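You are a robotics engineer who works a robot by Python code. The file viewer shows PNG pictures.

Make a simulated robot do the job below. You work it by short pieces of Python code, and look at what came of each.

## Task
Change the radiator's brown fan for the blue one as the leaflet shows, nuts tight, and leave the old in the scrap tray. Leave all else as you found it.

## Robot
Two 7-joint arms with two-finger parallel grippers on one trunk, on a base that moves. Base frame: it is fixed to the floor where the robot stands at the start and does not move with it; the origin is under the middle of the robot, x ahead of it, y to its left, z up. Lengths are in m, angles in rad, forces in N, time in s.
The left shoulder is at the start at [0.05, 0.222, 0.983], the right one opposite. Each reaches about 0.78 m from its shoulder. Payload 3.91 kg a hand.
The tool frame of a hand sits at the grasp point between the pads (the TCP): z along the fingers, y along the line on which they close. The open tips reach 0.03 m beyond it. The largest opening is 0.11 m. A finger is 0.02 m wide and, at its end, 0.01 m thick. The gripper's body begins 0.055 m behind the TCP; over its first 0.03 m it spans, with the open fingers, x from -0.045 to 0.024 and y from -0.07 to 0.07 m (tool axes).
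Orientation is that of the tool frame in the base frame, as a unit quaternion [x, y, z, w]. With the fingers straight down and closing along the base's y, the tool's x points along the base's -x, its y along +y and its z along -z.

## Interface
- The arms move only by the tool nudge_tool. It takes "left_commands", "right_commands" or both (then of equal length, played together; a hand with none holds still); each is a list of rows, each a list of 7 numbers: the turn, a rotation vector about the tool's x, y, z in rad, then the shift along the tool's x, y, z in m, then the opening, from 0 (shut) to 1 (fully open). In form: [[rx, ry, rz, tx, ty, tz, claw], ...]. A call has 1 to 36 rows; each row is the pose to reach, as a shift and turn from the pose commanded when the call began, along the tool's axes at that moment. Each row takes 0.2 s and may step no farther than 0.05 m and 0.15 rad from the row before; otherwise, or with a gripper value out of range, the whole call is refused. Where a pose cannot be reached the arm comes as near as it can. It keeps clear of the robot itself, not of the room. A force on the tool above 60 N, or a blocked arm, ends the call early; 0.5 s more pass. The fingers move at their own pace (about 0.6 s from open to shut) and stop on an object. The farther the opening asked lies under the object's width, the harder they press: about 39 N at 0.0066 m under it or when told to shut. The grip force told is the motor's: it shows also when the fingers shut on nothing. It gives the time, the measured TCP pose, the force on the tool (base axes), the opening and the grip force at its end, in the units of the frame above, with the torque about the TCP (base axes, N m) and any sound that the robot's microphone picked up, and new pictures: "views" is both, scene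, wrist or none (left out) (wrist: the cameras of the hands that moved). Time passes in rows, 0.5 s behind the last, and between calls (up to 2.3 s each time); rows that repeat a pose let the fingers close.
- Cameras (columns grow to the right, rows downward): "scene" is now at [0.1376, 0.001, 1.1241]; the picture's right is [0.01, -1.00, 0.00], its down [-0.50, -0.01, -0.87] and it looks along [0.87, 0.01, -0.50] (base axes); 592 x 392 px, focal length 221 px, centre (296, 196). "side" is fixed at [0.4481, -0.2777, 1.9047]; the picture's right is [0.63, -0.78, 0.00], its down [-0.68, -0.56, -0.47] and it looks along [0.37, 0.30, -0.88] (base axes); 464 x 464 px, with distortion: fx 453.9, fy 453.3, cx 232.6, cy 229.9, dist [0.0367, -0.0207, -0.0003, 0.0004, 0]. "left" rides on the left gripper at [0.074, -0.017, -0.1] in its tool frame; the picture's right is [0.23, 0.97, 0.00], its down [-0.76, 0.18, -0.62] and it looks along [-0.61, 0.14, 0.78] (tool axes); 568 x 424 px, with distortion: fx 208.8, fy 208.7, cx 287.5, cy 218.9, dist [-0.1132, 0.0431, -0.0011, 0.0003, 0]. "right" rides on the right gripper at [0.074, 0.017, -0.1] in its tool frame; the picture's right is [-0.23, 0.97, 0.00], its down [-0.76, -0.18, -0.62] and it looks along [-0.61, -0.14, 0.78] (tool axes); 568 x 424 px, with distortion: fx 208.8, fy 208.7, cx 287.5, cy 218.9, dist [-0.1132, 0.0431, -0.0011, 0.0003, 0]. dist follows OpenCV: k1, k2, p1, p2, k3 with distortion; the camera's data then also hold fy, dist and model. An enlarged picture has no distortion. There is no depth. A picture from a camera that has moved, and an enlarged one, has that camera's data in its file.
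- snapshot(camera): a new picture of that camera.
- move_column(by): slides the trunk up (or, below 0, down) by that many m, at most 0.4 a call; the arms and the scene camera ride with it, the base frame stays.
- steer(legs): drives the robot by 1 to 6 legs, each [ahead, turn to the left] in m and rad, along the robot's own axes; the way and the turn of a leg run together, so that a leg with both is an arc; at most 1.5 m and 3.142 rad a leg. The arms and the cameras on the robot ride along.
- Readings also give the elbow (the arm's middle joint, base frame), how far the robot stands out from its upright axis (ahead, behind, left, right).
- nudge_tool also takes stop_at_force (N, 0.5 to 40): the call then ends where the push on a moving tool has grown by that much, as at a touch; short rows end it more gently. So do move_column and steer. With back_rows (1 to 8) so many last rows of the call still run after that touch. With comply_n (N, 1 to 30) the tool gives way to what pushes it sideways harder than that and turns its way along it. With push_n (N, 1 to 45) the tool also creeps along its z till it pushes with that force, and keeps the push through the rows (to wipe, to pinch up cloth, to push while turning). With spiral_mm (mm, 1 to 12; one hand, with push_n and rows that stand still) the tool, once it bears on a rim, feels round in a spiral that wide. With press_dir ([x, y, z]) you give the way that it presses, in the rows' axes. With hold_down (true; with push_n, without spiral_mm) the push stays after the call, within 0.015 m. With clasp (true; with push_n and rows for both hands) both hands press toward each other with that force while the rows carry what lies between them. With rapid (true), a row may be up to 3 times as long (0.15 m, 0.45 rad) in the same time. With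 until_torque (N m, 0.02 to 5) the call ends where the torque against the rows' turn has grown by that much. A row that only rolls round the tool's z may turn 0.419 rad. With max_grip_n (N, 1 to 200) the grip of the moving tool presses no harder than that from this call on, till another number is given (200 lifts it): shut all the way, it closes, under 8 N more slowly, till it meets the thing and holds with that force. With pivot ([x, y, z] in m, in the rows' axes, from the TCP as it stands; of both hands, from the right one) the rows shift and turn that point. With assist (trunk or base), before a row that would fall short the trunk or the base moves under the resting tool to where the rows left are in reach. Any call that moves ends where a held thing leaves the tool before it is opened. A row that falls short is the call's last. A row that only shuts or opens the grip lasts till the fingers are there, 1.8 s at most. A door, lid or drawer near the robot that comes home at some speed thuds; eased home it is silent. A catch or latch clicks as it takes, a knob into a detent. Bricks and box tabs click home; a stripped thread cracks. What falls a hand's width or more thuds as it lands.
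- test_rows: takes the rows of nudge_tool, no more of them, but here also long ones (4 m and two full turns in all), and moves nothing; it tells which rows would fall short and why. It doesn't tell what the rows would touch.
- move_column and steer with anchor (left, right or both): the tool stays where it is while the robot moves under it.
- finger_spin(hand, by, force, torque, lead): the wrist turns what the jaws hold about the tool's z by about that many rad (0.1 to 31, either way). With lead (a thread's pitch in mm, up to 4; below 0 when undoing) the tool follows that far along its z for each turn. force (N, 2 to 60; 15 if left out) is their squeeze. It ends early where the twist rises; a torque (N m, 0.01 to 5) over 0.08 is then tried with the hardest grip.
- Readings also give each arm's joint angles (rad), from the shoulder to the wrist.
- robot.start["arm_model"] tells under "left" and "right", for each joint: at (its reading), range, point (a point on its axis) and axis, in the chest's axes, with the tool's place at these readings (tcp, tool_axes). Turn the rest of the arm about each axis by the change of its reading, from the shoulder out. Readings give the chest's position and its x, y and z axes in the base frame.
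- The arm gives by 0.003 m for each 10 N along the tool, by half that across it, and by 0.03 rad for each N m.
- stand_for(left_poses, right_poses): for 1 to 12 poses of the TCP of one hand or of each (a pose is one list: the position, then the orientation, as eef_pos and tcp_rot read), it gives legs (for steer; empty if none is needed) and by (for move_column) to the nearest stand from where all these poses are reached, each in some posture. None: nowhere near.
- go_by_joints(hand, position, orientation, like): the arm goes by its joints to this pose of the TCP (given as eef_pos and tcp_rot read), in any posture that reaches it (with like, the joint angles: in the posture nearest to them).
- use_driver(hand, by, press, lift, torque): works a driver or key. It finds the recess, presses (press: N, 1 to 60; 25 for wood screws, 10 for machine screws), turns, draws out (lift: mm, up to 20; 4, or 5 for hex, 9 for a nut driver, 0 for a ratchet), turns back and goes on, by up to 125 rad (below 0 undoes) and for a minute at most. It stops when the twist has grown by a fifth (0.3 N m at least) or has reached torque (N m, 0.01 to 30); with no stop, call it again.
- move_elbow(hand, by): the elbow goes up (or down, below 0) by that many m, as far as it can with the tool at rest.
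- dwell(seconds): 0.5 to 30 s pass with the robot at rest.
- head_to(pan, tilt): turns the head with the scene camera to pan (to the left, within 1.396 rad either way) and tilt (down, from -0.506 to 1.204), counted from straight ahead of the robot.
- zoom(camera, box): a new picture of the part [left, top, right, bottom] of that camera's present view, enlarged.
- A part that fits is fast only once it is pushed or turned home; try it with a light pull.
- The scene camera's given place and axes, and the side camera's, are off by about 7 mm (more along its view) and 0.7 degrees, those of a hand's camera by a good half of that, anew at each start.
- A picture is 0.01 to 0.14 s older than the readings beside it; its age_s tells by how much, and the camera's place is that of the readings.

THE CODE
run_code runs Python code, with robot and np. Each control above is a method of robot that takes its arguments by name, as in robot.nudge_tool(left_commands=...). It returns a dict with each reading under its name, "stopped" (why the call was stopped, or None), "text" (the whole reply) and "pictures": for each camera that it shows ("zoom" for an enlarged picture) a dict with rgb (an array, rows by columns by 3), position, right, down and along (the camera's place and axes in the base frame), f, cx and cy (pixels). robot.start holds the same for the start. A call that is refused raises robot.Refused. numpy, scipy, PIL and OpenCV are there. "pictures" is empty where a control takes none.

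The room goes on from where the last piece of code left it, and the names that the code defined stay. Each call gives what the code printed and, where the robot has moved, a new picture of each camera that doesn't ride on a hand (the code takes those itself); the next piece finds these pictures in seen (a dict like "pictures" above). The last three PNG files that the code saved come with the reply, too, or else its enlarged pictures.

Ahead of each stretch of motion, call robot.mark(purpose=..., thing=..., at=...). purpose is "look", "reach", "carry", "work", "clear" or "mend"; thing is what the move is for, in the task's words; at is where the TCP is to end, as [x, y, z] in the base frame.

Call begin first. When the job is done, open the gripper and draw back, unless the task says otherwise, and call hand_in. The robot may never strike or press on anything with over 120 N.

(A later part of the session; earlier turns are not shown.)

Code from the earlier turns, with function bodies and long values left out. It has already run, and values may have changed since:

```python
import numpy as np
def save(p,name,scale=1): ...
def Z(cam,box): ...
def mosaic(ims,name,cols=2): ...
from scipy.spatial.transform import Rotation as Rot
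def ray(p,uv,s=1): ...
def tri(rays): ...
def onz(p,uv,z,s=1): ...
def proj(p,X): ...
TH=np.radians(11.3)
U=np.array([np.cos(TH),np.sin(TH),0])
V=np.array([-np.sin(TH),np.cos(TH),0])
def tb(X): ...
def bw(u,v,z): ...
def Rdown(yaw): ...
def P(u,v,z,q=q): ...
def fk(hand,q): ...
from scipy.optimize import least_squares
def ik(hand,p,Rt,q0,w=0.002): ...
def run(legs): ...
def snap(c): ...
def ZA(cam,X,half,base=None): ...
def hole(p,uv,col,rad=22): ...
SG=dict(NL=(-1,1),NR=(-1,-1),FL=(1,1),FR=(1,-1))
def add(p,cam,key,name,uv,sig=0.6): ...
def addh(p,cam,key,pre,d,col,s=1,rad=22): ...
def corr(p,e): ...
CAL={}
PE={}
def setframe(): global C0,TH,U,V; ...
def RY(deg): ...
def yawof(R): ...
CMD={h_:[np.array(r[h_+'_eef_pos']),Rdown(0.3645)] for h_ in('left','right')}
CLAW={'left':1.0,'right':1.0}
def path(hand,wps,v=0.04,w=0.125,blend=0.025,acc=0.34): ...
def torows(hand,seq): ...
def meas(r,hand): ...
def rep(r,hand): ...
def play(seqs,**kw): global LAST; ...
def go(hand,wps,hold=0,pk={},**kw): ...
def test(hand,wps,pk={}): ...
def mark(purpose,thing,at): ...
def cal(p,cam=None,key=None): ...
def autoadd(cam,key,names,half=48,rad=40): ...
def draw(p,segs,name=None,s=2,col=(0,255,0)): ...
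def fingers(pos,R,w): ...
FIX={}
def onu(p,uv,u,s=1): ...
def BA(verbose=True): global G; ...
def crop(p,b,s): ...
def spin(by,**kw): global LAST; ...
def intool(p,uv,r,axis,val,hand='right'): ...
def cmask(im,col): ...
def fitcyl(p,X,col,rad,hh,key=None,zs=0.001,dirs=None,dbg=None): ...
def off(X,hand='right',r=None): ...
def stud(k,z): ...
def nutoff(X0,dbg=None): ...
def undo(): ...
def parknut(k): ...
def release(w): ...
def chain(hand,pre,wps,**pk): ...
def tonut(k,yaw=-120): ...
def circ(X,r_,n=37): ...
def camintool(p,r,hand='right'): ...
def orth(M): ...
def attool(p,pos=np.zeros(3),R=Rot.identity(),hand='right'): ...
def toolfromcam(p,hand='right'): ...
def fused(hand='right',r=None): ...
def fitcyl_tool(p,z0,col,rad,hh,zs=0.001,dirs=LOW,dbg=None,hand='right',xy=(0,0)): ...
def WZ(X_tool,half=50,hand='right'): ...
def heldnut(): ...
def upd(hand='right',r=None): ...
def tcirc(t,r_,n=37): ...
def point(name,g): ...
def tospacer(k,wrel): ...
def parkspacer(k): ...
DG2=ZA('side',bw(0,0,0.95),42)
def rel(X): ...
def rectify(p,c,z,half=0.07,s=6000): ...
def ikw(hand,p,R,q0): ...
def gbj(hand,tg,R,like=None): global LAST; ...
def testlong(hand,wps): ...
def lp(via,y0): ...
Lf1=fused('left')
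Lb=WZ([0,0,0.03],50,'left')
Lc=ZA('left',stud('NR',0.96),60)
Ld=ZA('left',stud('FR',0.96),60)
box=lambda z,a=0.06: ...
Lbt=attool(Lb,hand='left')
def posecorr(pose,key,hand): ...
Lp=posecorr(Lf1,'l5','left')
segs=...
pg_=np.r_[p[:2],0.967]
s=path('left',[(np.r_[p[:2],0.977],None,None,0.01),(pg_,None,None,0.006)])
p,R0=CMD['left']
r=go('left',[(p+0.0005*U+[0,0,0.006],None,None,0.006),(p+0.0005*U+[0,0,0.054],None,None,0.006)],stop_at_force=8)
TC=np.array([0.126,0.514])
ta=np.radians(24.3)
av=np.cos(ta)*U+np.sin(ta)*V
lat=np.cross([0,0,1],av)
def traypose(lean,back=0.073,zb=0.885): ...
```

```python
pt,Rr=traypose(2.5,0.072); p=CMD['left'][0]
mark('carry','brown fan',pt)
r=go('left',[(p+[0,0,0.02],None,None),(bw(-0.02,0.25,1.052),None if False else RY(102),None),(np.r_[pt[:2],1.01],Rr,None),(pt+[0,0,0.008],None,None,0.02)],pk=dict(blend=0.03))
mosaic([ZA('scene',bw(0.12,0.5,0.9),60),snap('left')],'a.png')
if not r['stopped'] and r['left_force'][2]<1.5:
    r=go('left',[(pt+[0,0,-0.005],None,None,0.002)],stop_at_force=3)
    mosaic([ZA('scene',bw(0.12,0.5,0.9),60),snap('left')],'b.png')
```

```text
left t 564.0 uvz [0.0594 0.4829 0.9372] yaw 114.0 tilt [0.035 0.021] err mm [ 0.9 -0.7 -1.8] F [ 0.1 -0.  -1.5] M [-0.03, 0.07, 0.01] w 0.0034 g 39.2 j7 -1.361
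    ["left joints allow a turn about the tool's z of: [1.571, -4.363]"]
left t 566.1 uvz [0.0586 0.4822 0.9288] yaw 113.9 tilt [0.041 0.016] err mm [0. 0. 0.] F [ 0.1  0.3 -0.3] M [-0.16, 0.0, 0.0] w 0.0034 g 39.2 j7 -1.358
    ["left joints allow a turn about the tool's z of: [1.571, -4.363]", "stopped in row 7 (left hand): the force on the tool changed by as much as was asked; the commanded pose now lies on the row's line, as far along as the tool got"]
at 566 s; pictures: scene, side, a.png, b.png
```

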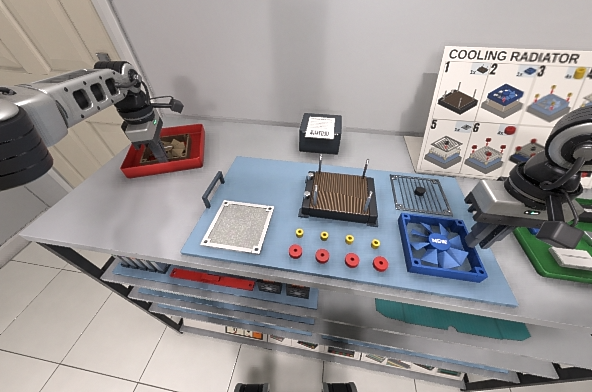

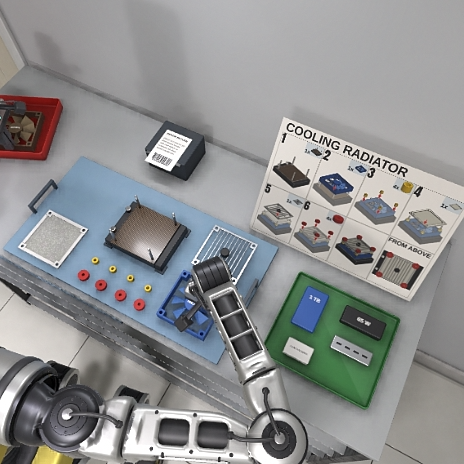

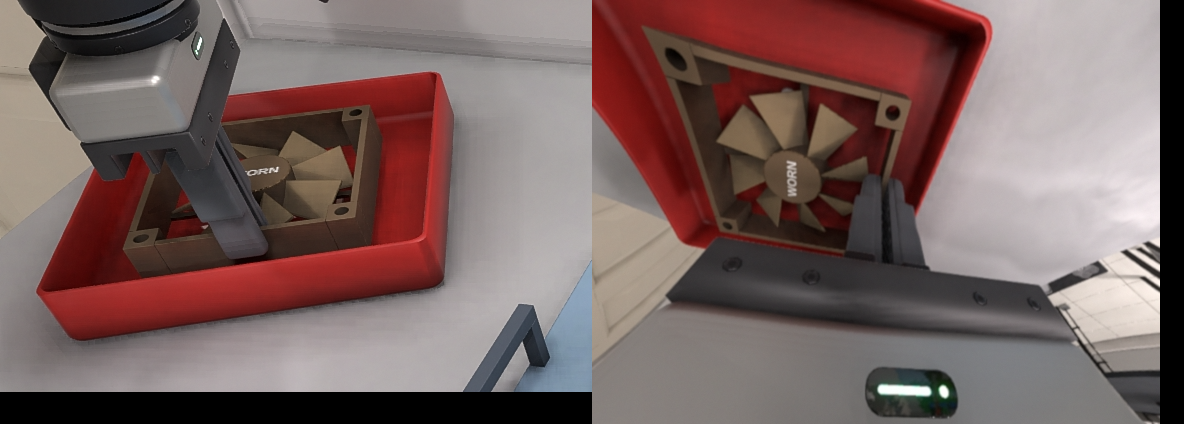

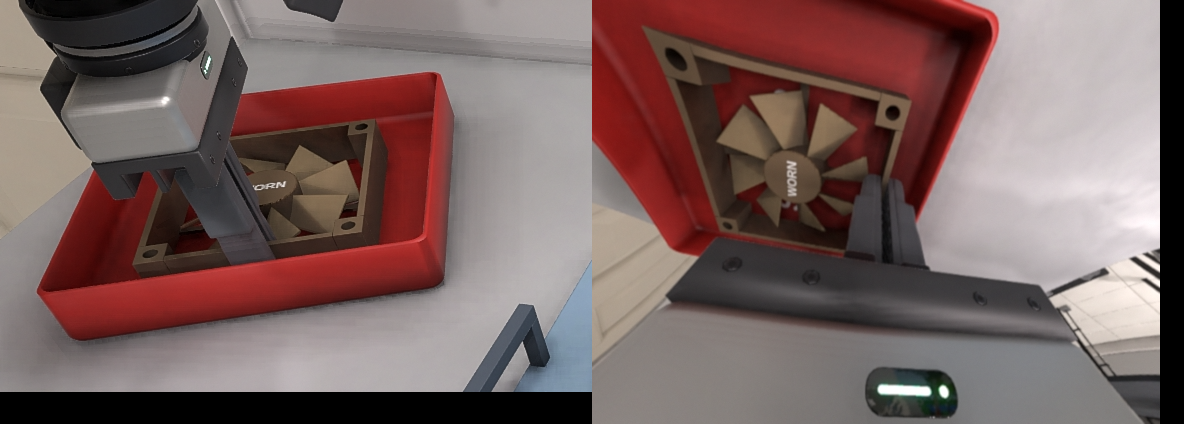

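```python
Rf=fused('right'); print(tb(Rf[0]),tb(CMD['right'][0]))
pose=(0.5*(Rf[0]+CMD['right'][0]),CMD['right'][1]); ims=[]
for k in('NR','NL','FL'):
    X=point('f'+k,G); p_=WZ(pose[1].inv().apply(X-pose[0])); q=attool(p_,*pose); g=proj(cal(q),X)[0]; c=hole(p_,g,'b',60); print(k,g,c)
    if c is not None: add(q,'right','r6','f'+k,c,1.0)
    ims.append(q)
SB=ZA('scene',bw(0,0,0.95),55); save(SB,'b.png',3)
ims.append(attool(WZ([0,0,0.03]),*pose))
def fbox(z,a): 
    t=G['fth']; return [np.array([G['fx']+a*(i*np.cos(t)-j*np.sin(t)),G['fy']+a*(i*np.sin(t)+j*np.cos(t)),z]) for i,j in((1,1),(1,-1),(-1,-1),(-1,1),(1,1))]
BA(); Rp=posecorr(pose,'r6','right'); print(tb(Rp[0]),yawof(Rp[1]),'fan',tb([G['fx'],G['fy'],G['zf']]),np.degrees(G['fth']-TH),np.degrees(G['th']-TH))
segs=fingers(*Rp,0.0108)+[fbox(G['zf'],0.06),fbox(G['zf'],0.0565)]+[circ(point('f'+k,G),0.004) for k in SG]
mosaic([draw(cal(attool(p_,*Rp)),segs,s=1) for p_ in ims],'a.png')
```

```text
[-0.1    -0.2485  0.9525] [-0.0995 -0.2485  0.9521]
NR [285.6062 218.225 ] [287.5209 220.4363]
NL [292.2117 207.9631] [295.0822 205.5655]
FL [277.5817 209.3497] [279.6268 214.5704]
{'cx': (0.714, 0.0004), 'cy': (0.2097, 0.0003), 'th': (0.1889, 0.0015), 'zn': (0.9816, 0.0007), 'hp': (0.0525, 0.0001), 'fx': (0.6516, 0.0004), 'fy': (0.0043, 0.0004), 'fth': (0.1901, 0.0016), 'zf': (0.9158, 0.0008), 'zs': (0.9782, 0.0007)}
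left [-0.0016 -0.0008  0.0038  0.001   0.0035  0.0018] [0.0003 0.0004 0.0009 0.0024 0.002  0.0018]
right [-0.0025  0.0006 -0.0025  0.0005  0.0047 -0.0083] [0.0003 0.0003 0.0007 0.0013 0.0015 0.0015]
scene [ 0.0032  0.0014 -0.0028 -0.0051  0.0038  0.0087] [0.0008 0.0008 0.0008 0.0012 0.0015 0.0013]
side [-0.001   0.0024  0.0027 -0.0036  0.0013  0.0062] [0.0034 0.0034 0.0017 0.0032 0.0032 0.0017]
rms 0.49321051997306115 [('r6', 'fFL', array([ 1.1, -3. ]))]
[-0.0998 -0.2485  0.9519] 0.03647130708560553 fan [-0.1006 -0.1898  0.9158] -0.005718733203423739 -0.07136996434110078
at 566 s; pictures: b.png, a.png
```

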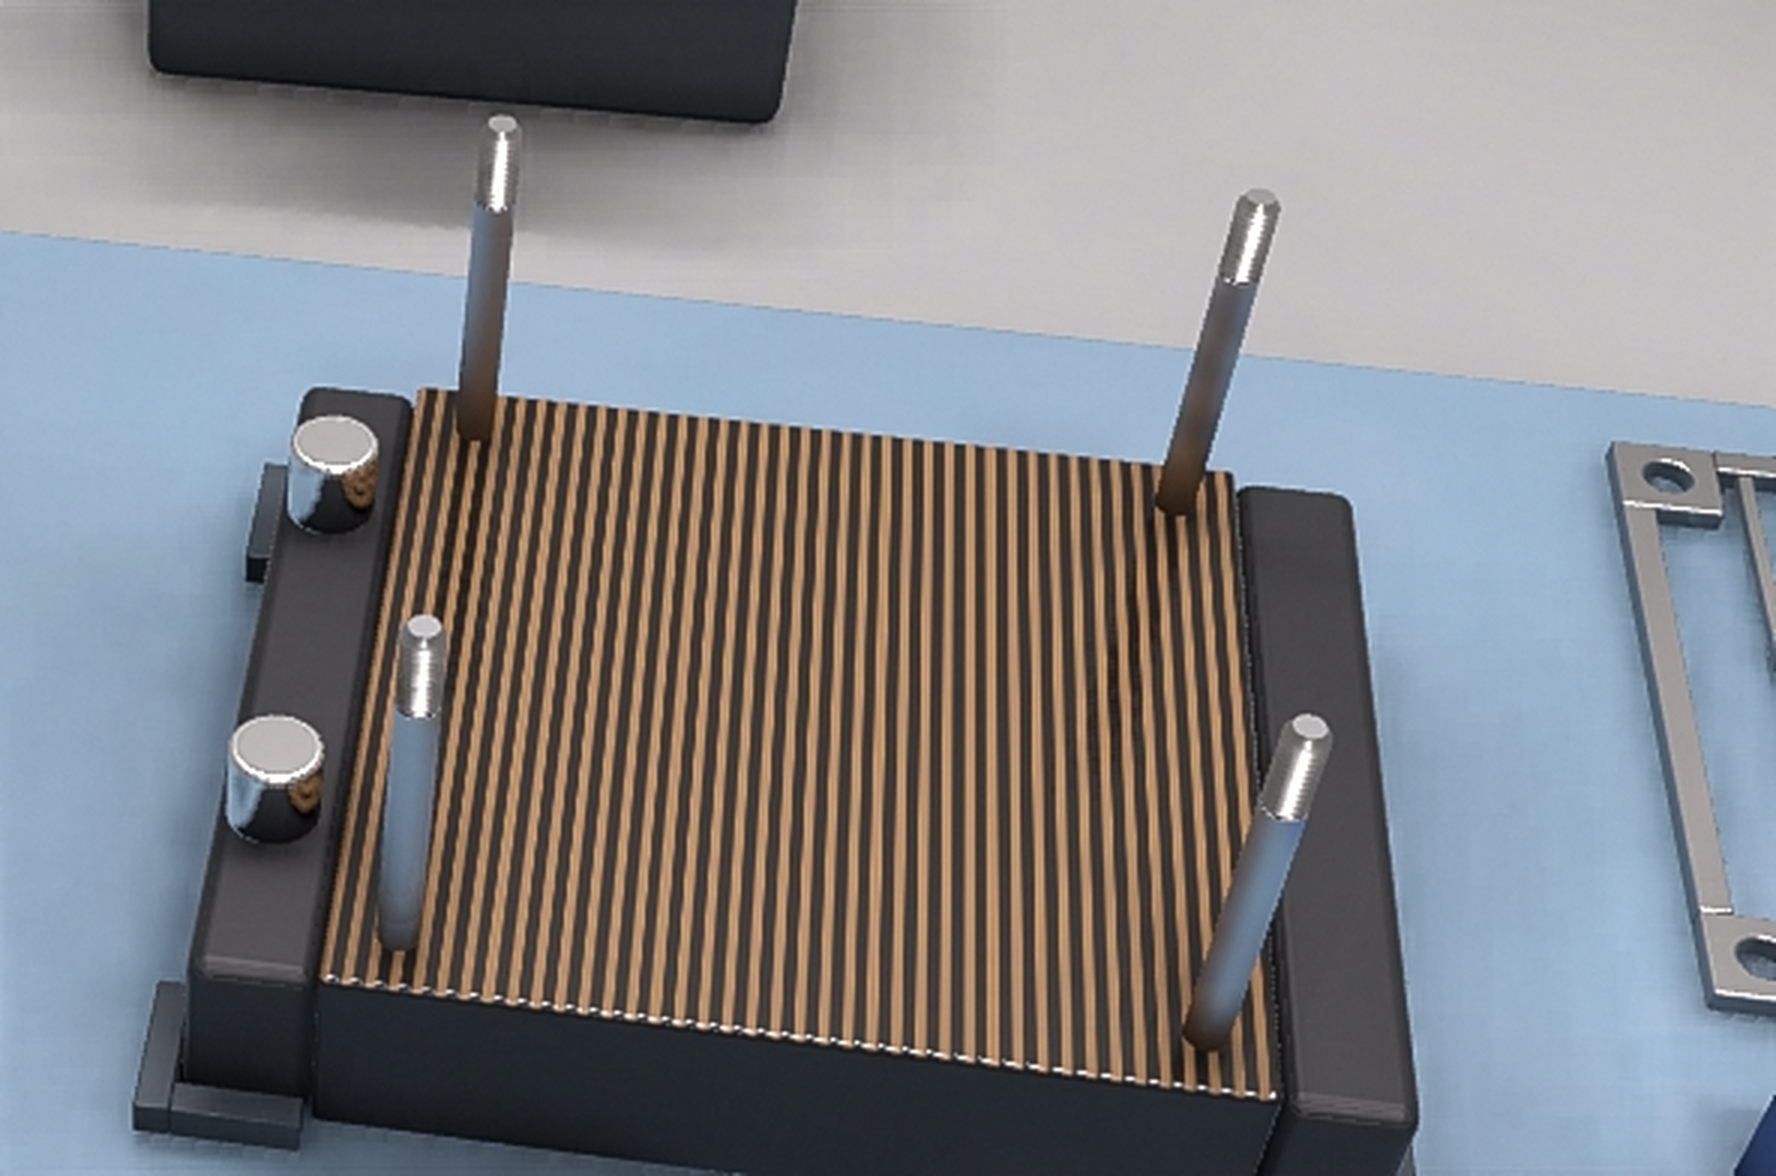

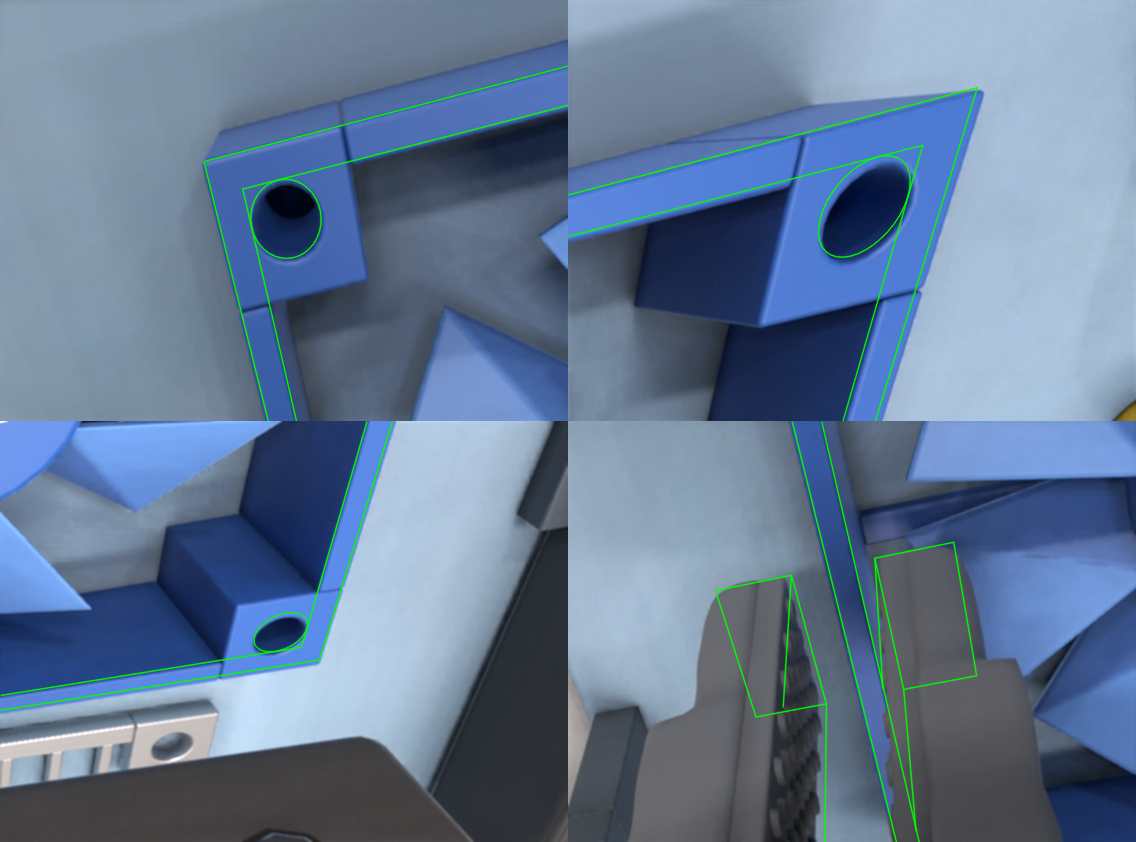

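```python
CMD['right']=[Rp[0].copy(),CMD['right'][1]]
pl,Rl=CMD['left']; LREST=bw(-0.13,0.45,1.09)
sl_=chain('left',[(pl,Rl,0.007/0.11),(pl,Rl,0.011/0.11),(pl,Rl,0.011/0.11)],[(pl-Rl.apply([0,0,0.015]),None,None,0.012),(pl+[0,0,0.07]-0.005*av,None,0.012),(LREST,RY(100),0.06)],blend=0.03)
pg_=bw(-0.0998,-0.2483,0.9368); R0=CMD['right'][1]
sr_=path('right',[(pg_,None,None,0.006)]); sr_=sr_+[(pg_,R0,sr_[-1][2])]+[(pg_,R0,0.0)]*3
sr_=[(CMD['right'][0],R0,CLAW['right'])]*max(0,len(sl_)-len(sr_))+sr_
mark('clear','brown fan',LREST)
r=play({'left':sl_,'right':sr_})
HB=[WZ([0.0533,0.0058,0.021]),WZ([0.0533,0.1108,0.021]),WZ([-0.0517,0.1108,0.021])]
mosaic(HB+[ZA('scene',bw(0.12,0.5,0.9),60)],'a.png'); print(tb(fused()[0]))
```

```text
left t 569.9 uvz [-0.1297  0.4504  1.0898] yaw 100.3 tilt [-0.001  0.007] err mm [ 0.3  0.4 -0.2] F [ 0.5  0.2 -0.1] M [0.03, -0.04, 0.02] w 0.0625 g 0.1 j7 -1.033
    ["left joints allow a turn about the tool's z of: [1.92, -4.014]", "right joints allow a turn about the tool's z of: [5.236, -0.698]"]
right t 569.9 uvz [-0.1002 -0.2491  0.9368] yaw 0.2 tilt [ 0.004 -0.002] err mm [-0.4 -0.8  0. ] F [-0.2  1.   0.6] M [-0.01, 0.02, -0.02] w 0.0034 g 39.2 j7 -2.224
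    ["left joints allow a turn about the tool's z of: [1.92, -4.014]", "right joints allow a turn about the tool's z of: [5.236, -0.698]"]
[-0.0999 -0.2485  0.9374]
at 570 s; pictures: scene, side, a.png
```

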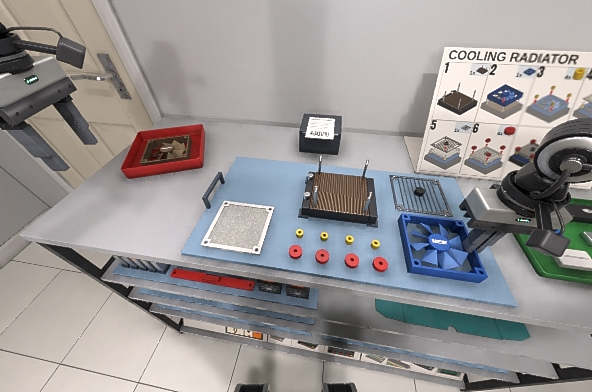

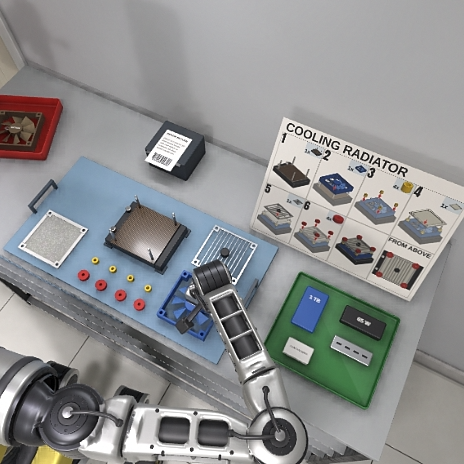

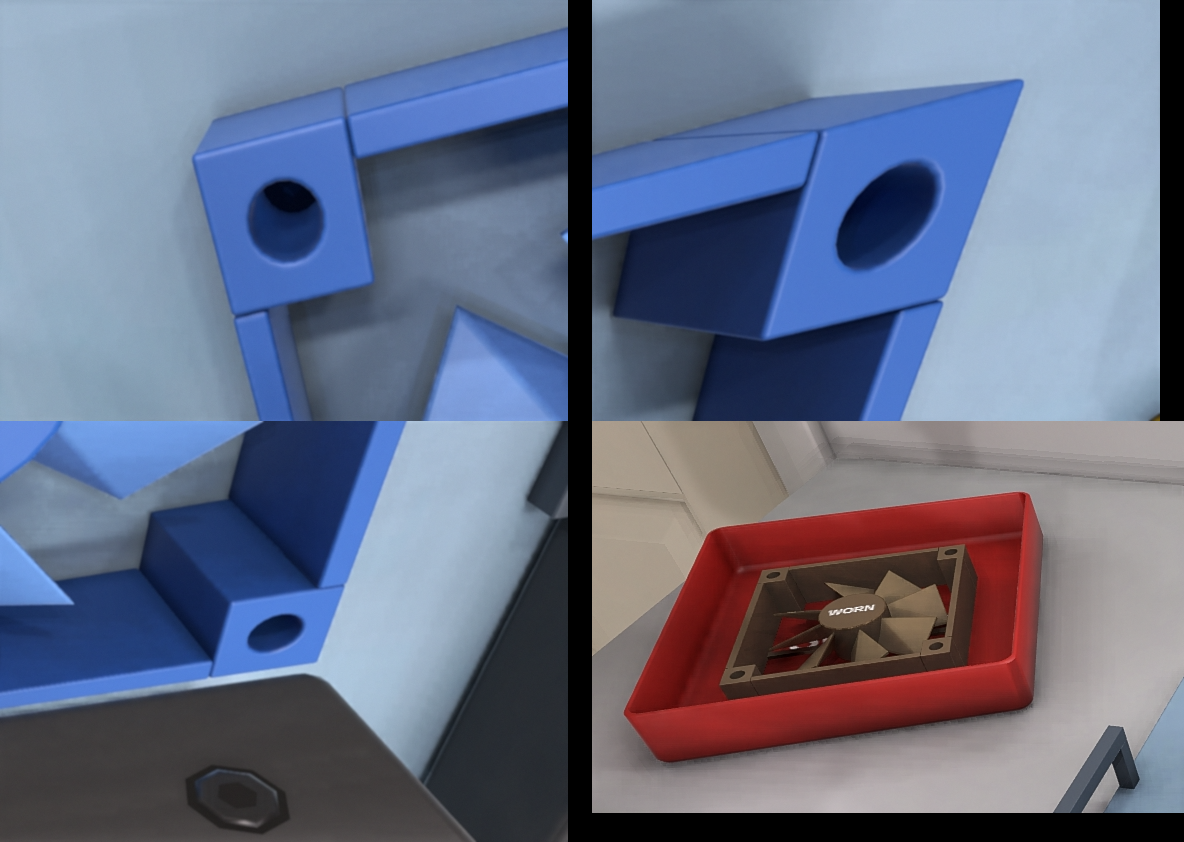

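```python
p,R0=CMD['right']; d=np.array([G['cx']-G['fx'],G['cy']-G['fy'],0]); Rz=Rot.from_euler('z',G['th']-G['fth'])
fc=np.array([G['fx'],G['fy'],p[2]]); pt=fc+d+Rz.apply(p-fc); pt[2]=1.030; print(tb(pt))
mark('carry','blue fan',np.r_[pt[:2],0.967])
r=go('right',[(p+[0,0,0.01],None,None,0.012),(np.r_[p[:2],1.05],None,None),(np.r_[pt[:2],1.05],Rz*R0,None),(pt,None,None,0.012)],pk=dict(blend=0.035))
print(tb(fused()[0]))
HB2=[WZ([0.0533,0.0058,0.021]),WZ([0.0533,0.1108,0.021]),WZ([-0.0517,0.1108,0.021])]
HS=[WZ([0.0533,0.0058,0.052]),WZ([0.0533,0.1108,0.052]),WZ([-0.0517,0.1108,0.052])]
mosaic(HB2+HS,'a.png',3); SH=ZA('scene',bw(0,0,0.98),60); save(SH,'b.png',3); DH=ZA('side',bw(0,0,0.98),42); save(DH,'c.png',2)
```

```text
[ 0.0002 -0.0584  1.03  ]
right t 572.9 uvz [ 0.0005 -0.0595  1.0302] yaw 0.1 tilt [ 0.004 -0.004] err mm [ 0.2 -1.   0.2] F [-0.2 -0.4 -1.1] M [-0.09, 0.01, -0.02] w 0.0034 g 39.2 j7 -1.984
    ["right joints allow a turn about the tool's z of: [4.887, -0.873]"]
[ 0.0002 -0.0589  1.0304]
at 573 s; pictures: scene, side, a.png, b.png, c.png
```

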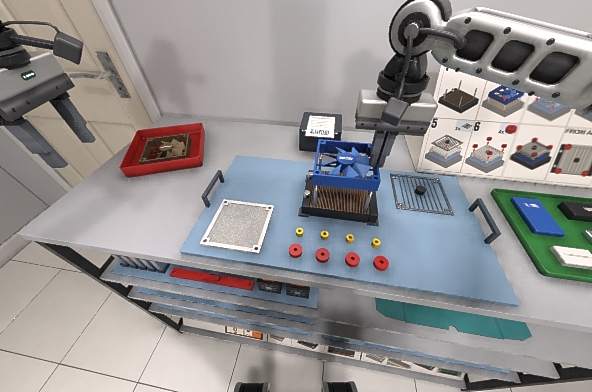

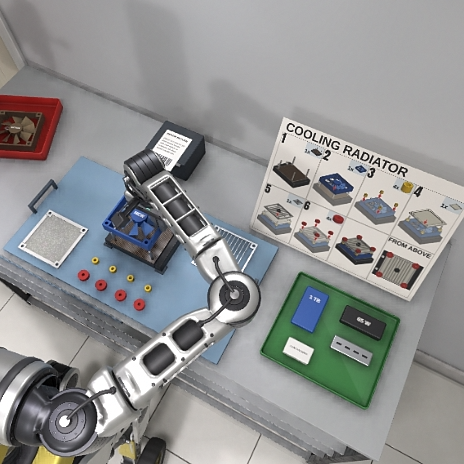

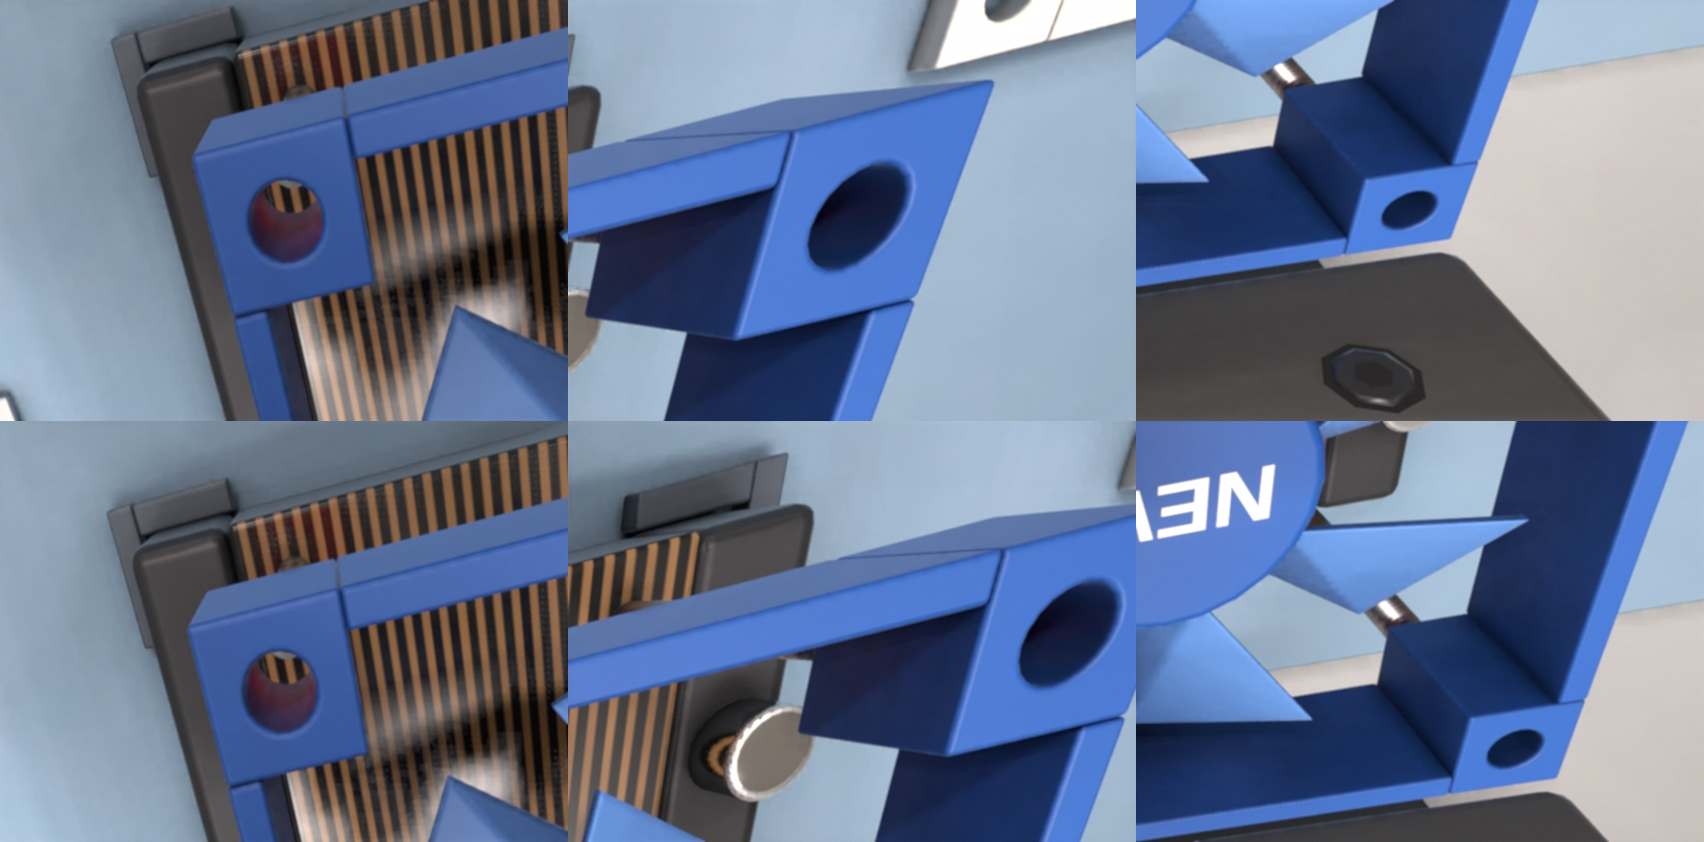

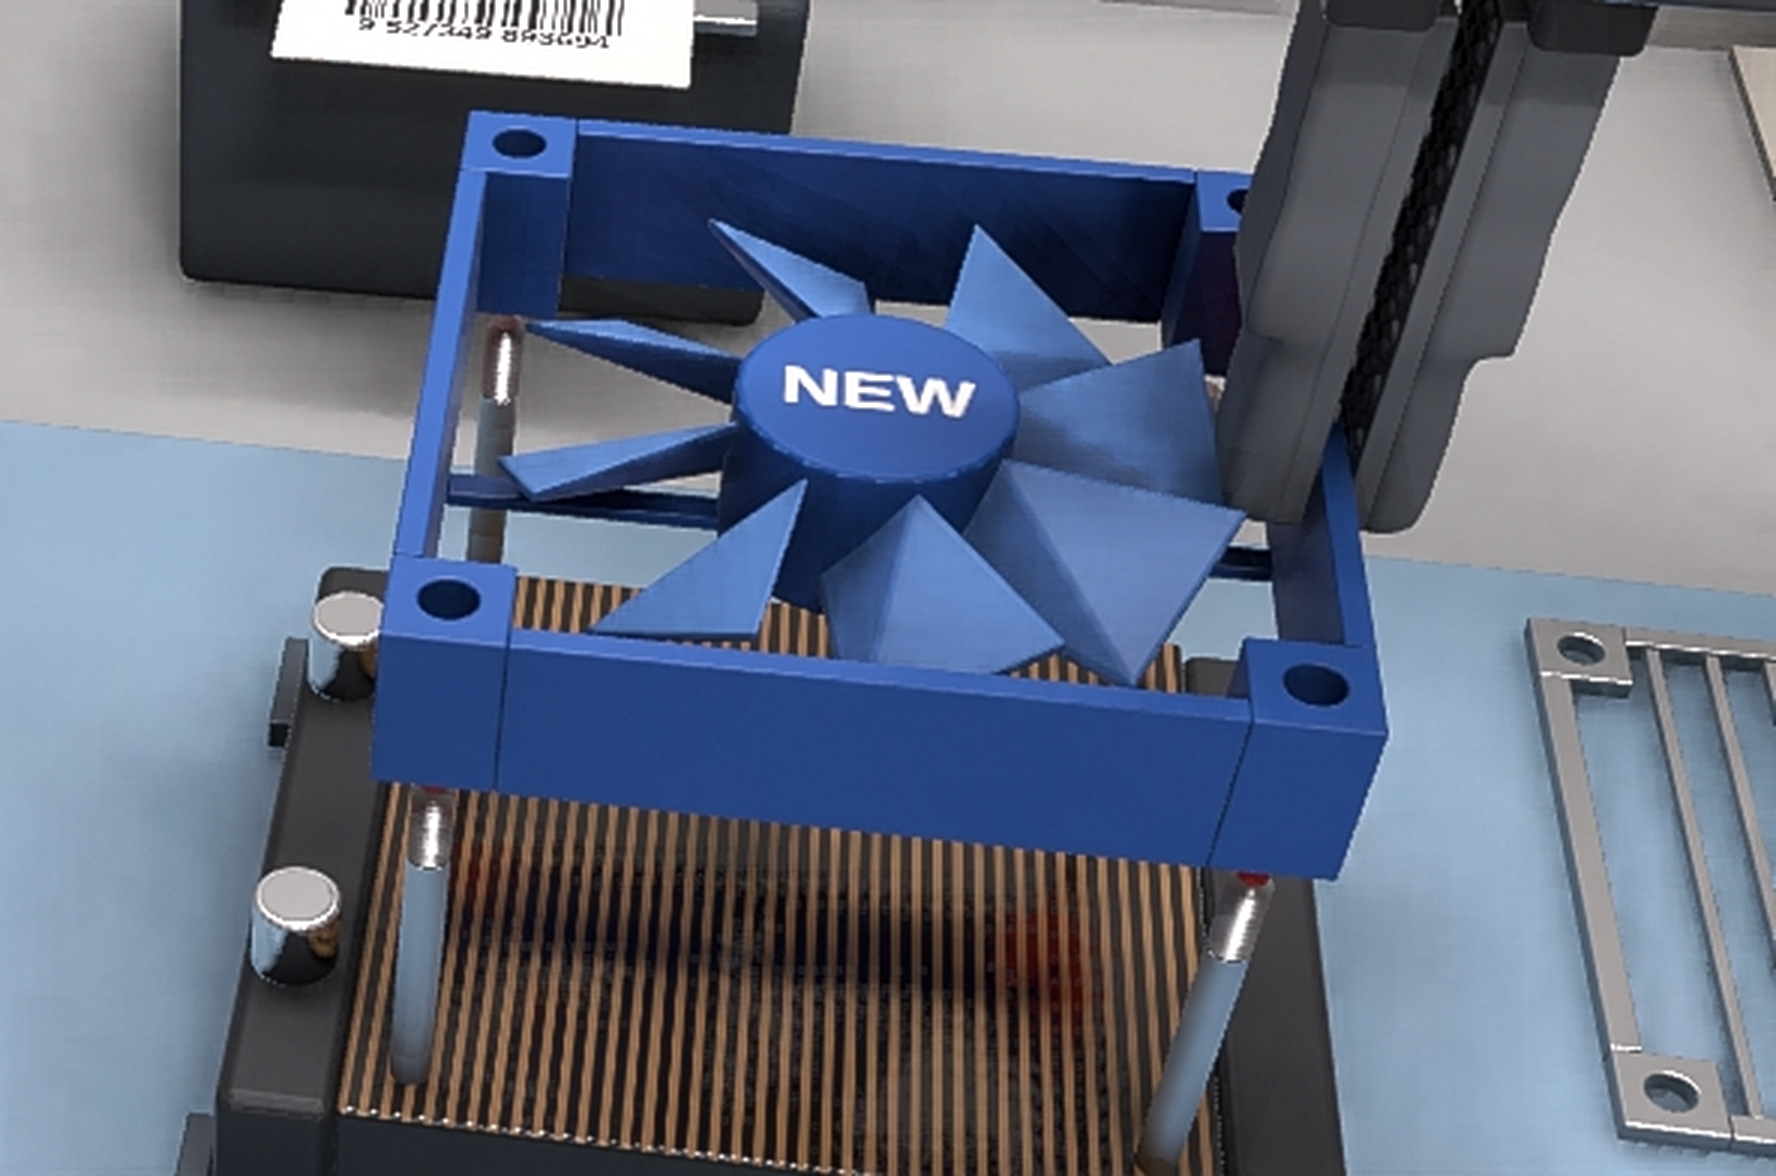

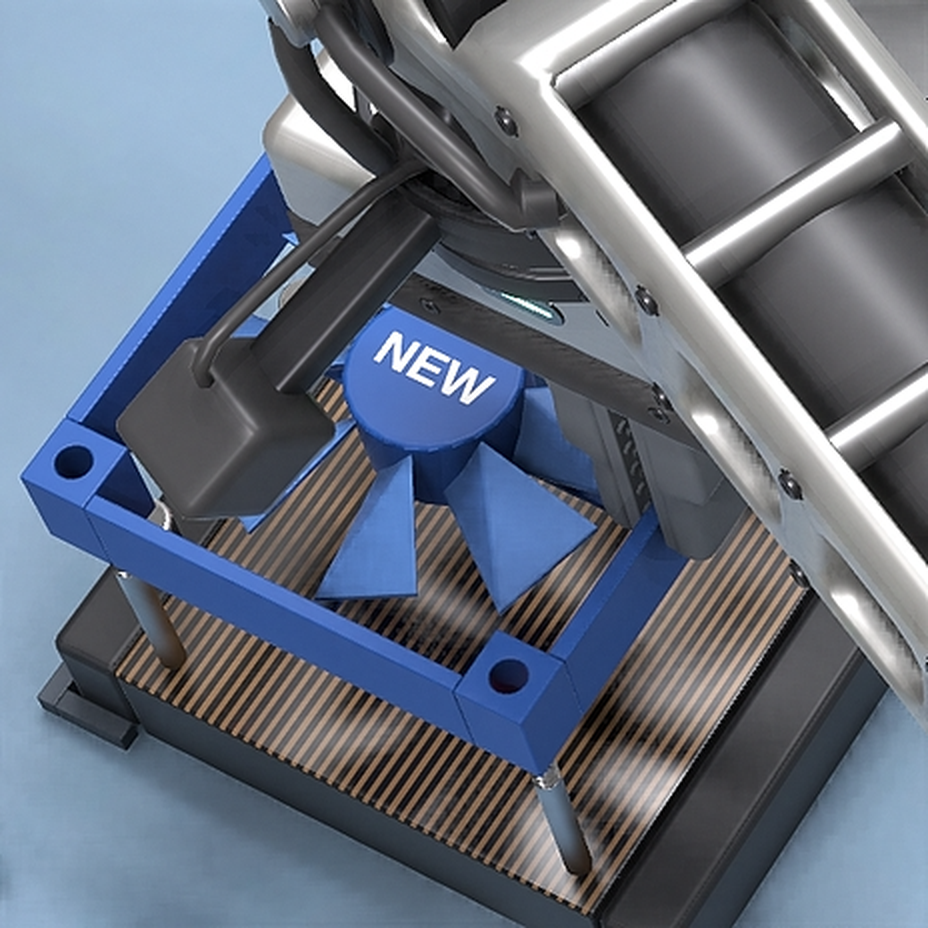

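```python
for k,uv in dict(FL=(502,124),FR=(1259,198),NL=(424,626),NR=(1309,725)).items(): add(SB,'scene','s6','s'+k,np.array(uv)/3,0.6)
BA(False); cB=cal(SB,key='s6')
REFP={'fitN':onz(cB,(276,744),0.933,3),'fitF':onz(cB,(334,442),0.933,3),'gFL':onz(cB,(1668,476),0.8941,3)}
X,e=tri([ray(cB,(276,744),3),ray(cal(DG2),(649-592,230))]); X2,e2=tri([ray(cB,(334,442),3),ray(cal(DG2),(733-592,118))]); print(tb(X),e,tb(X2),e2)
def ringpt(k): return point('s'+k,G)-[0,0,0.0160]
def fitpose(p,pts,s=1,cam='scene'):
    """small pose correction of picture p from known points [(X,uv)]"""
    sg=np.array([.0008]*3+[.0012]*3)
    f=lambda e:np.r_[np.concatenate([(proj(corr(p,CAL[cam]+e),X)[0]-np.array(uv)/s)/0.6 for X,uv in pts]),e/sg]
    sol=least_squares(f,np.zeros(6),x_scale=1e-3); print('pose fix',sol.x,sol.fun[:-6].round(1)); return corr(p,CAL[cam]+sol.x)
REFP['fitN']=onz(cB,(276,744),X[2],3);REFP['fitF']=onz(cB,(334,442),X[2],3)
cH=fitpose(SH,[(REFP['fitN'],(296,895)),(REFP['gFL'],(1579,648))],3)
for k,a_,b_ in(('NL',(448,598),(73,462)),('NR',(1315,686),(509,676))):
    X,e=tri([ray(cH,a_,3),ray(cal(DH),b_,2)]); print(k,tb(X),e,'d mm',(tb(X)-tb(point('s'+k,G)))*1000)
print('FL',(tb(onz(cH,(519,143),X[2]-0.0005,3))-tb(point('sFL',G)))*1000)
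axes=[[point('s'+k,G)+[0,0,0.031],point('s'+k,G)-[0,0,0.057]] for k in SG]+[circ(point('s'+k,G)+[0,0,0.031],0.004) for k in SG]+[circ(point('s'+k,G)-[0,0,0.057],0.003) for k in SG]
draw(cH,axes,'a.png',3); draw(cal(DH),axes,'b.png',2)
```

```text
[-0.0346  0.0715  0.9358] [0.0005, 0.0005] [0.0304 0.0716 0.9344] [0.0003, 0.0003]
pose fix [ 0.0001 -0.0003 -0.0002  0.0002  0.0004  0.0004] [-0.2 -0.4  0.3  0.3]
NL [-0.0531  0.0526  1.0098] [0.0001, 0.0001] d mm [-0.1574 -0.028  31.7449]
NR [-0.0528 -0.0524  1.01  ] [0.0, 0.0] d mm [ 0.2862 -0.0473 31.9281]
FL [ 0.2658  0.1533 31.4281]
at 573 s; pictures: a.png, b.png
```

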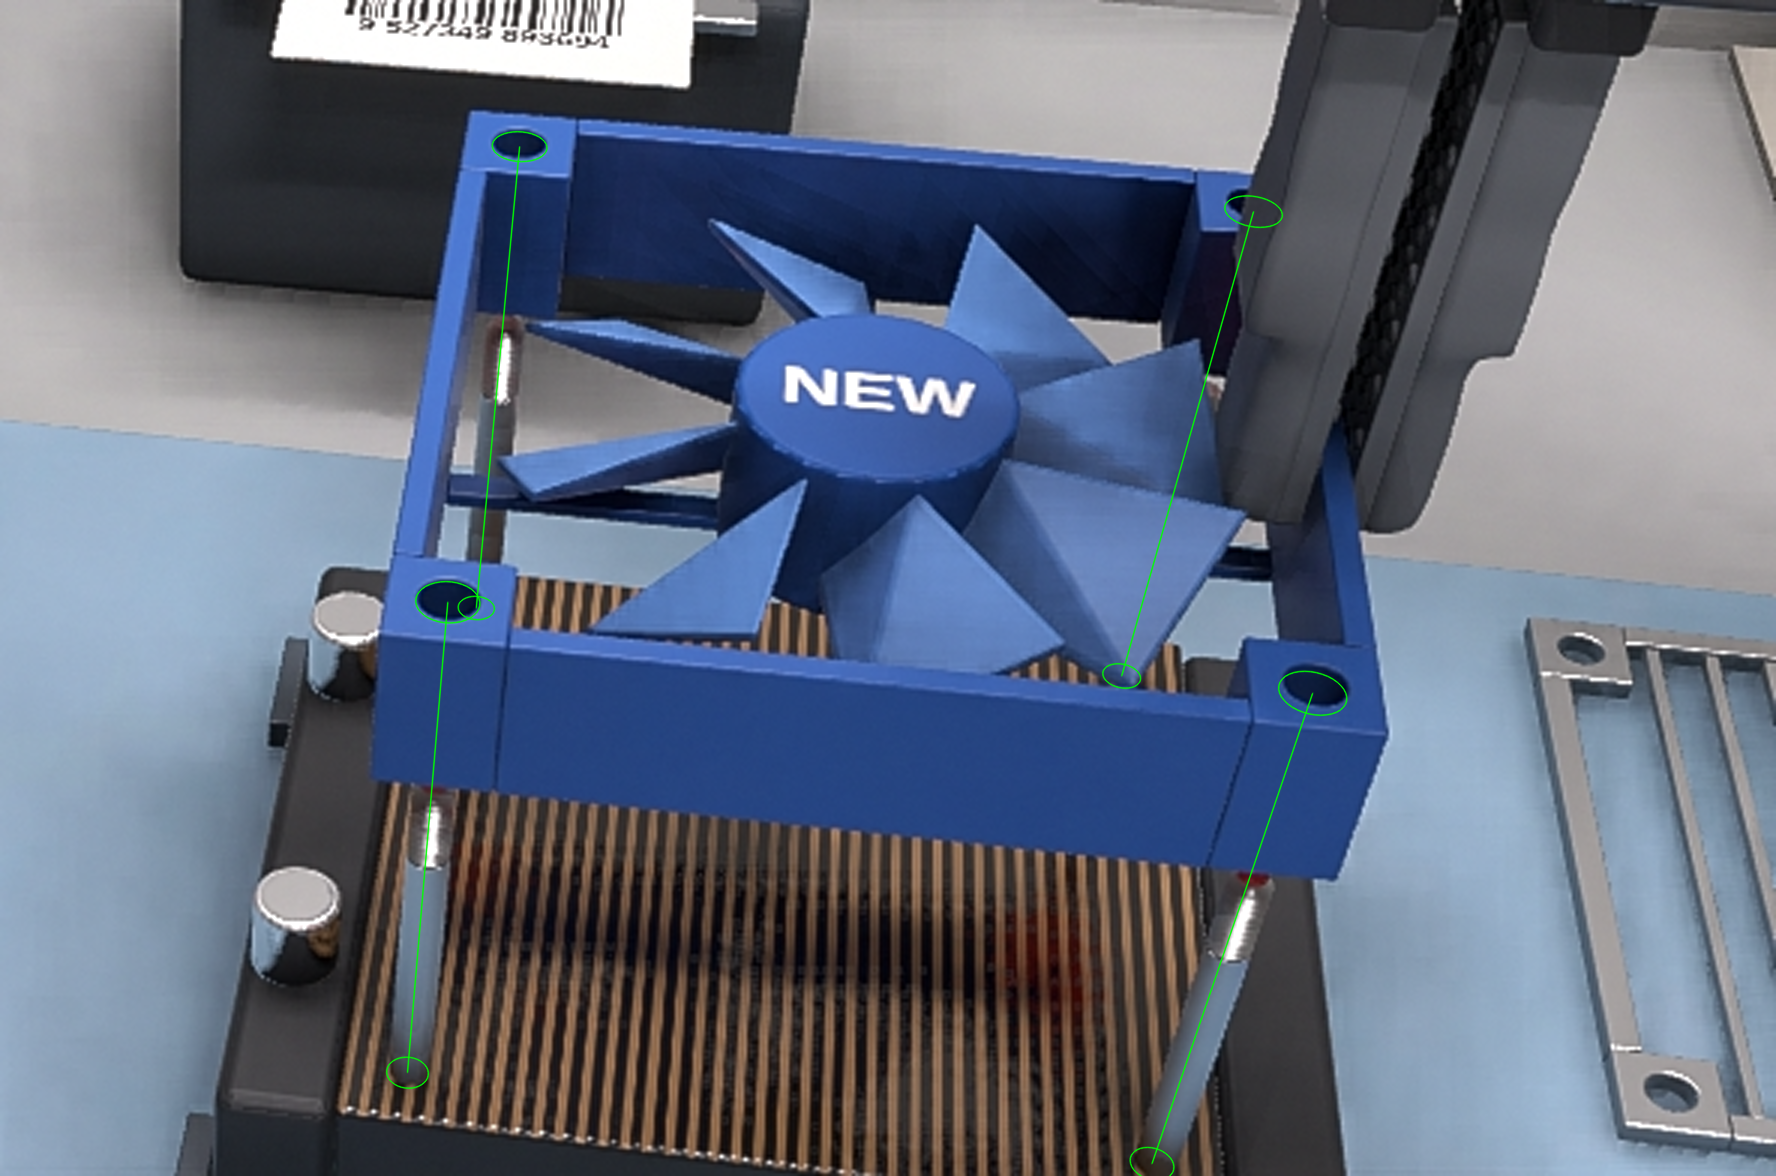

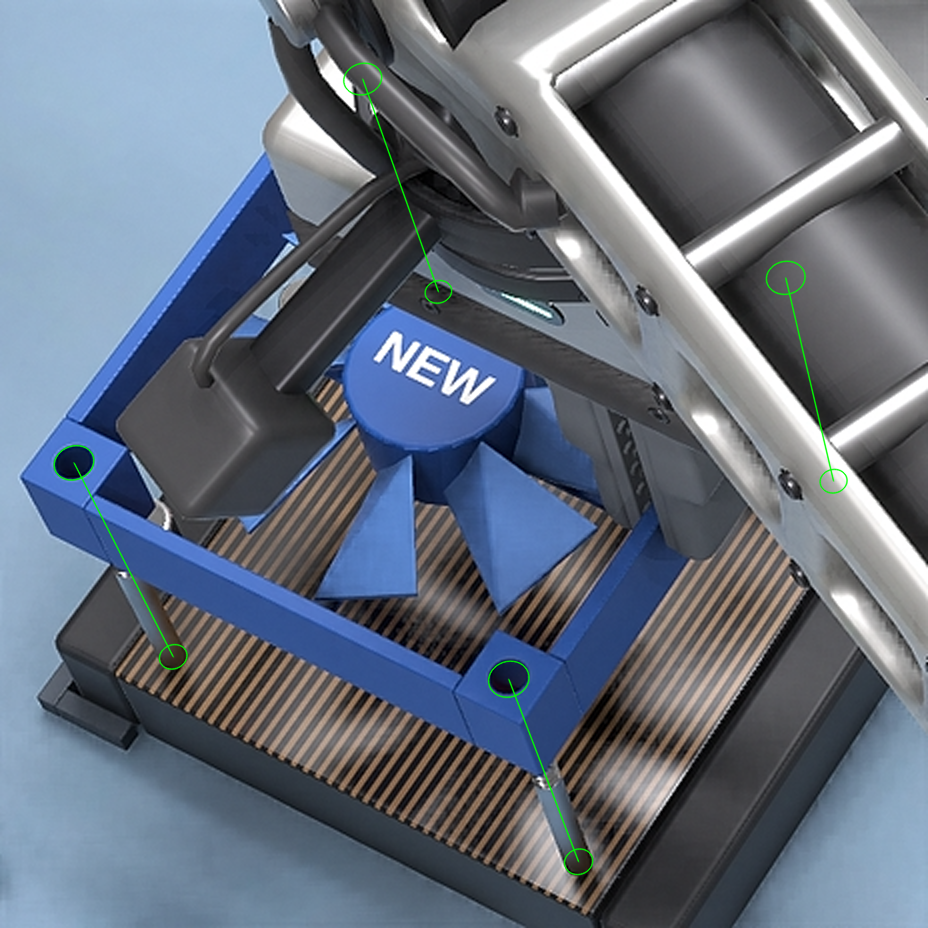

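```python
p,R0=CMD['right']; P_before=p.copy()
r=go('right',[(p-[0,0,0.058],None,None,0.005),(p-[0,0,0.0648],None,None,0.002)],stop_at_force=6)
print(tb(fused()[0]))
SH=ZA('scene',bw(0,0,0.95),55); save(SH,'b.png',2); mosaic([WZ([0.0533,0.0058,0.021]),WZ([0.0533,0.1108,0.021]),WZ([-0.0517,0.1108,0.021])],'a.png',3)
```

```text
right t 576.4 uvz [ 0.0004 -0.0587  0.9665] yaw 0.2 tilt [0.004 0.002] err mm [ 0.2 -0.3  1.3] F [0.6 0.2 1.3] M [-0.04, -0.08, 0.01] w 0.0034 g 39.5 j7 -1.984
    ["right joints allow a turn about the tool's z of: [4.887, -0.873]"]
[ 0.0005 -0.0585  0.967 ]
at 576 s; pictures: scene, side, b.png, a.png
```

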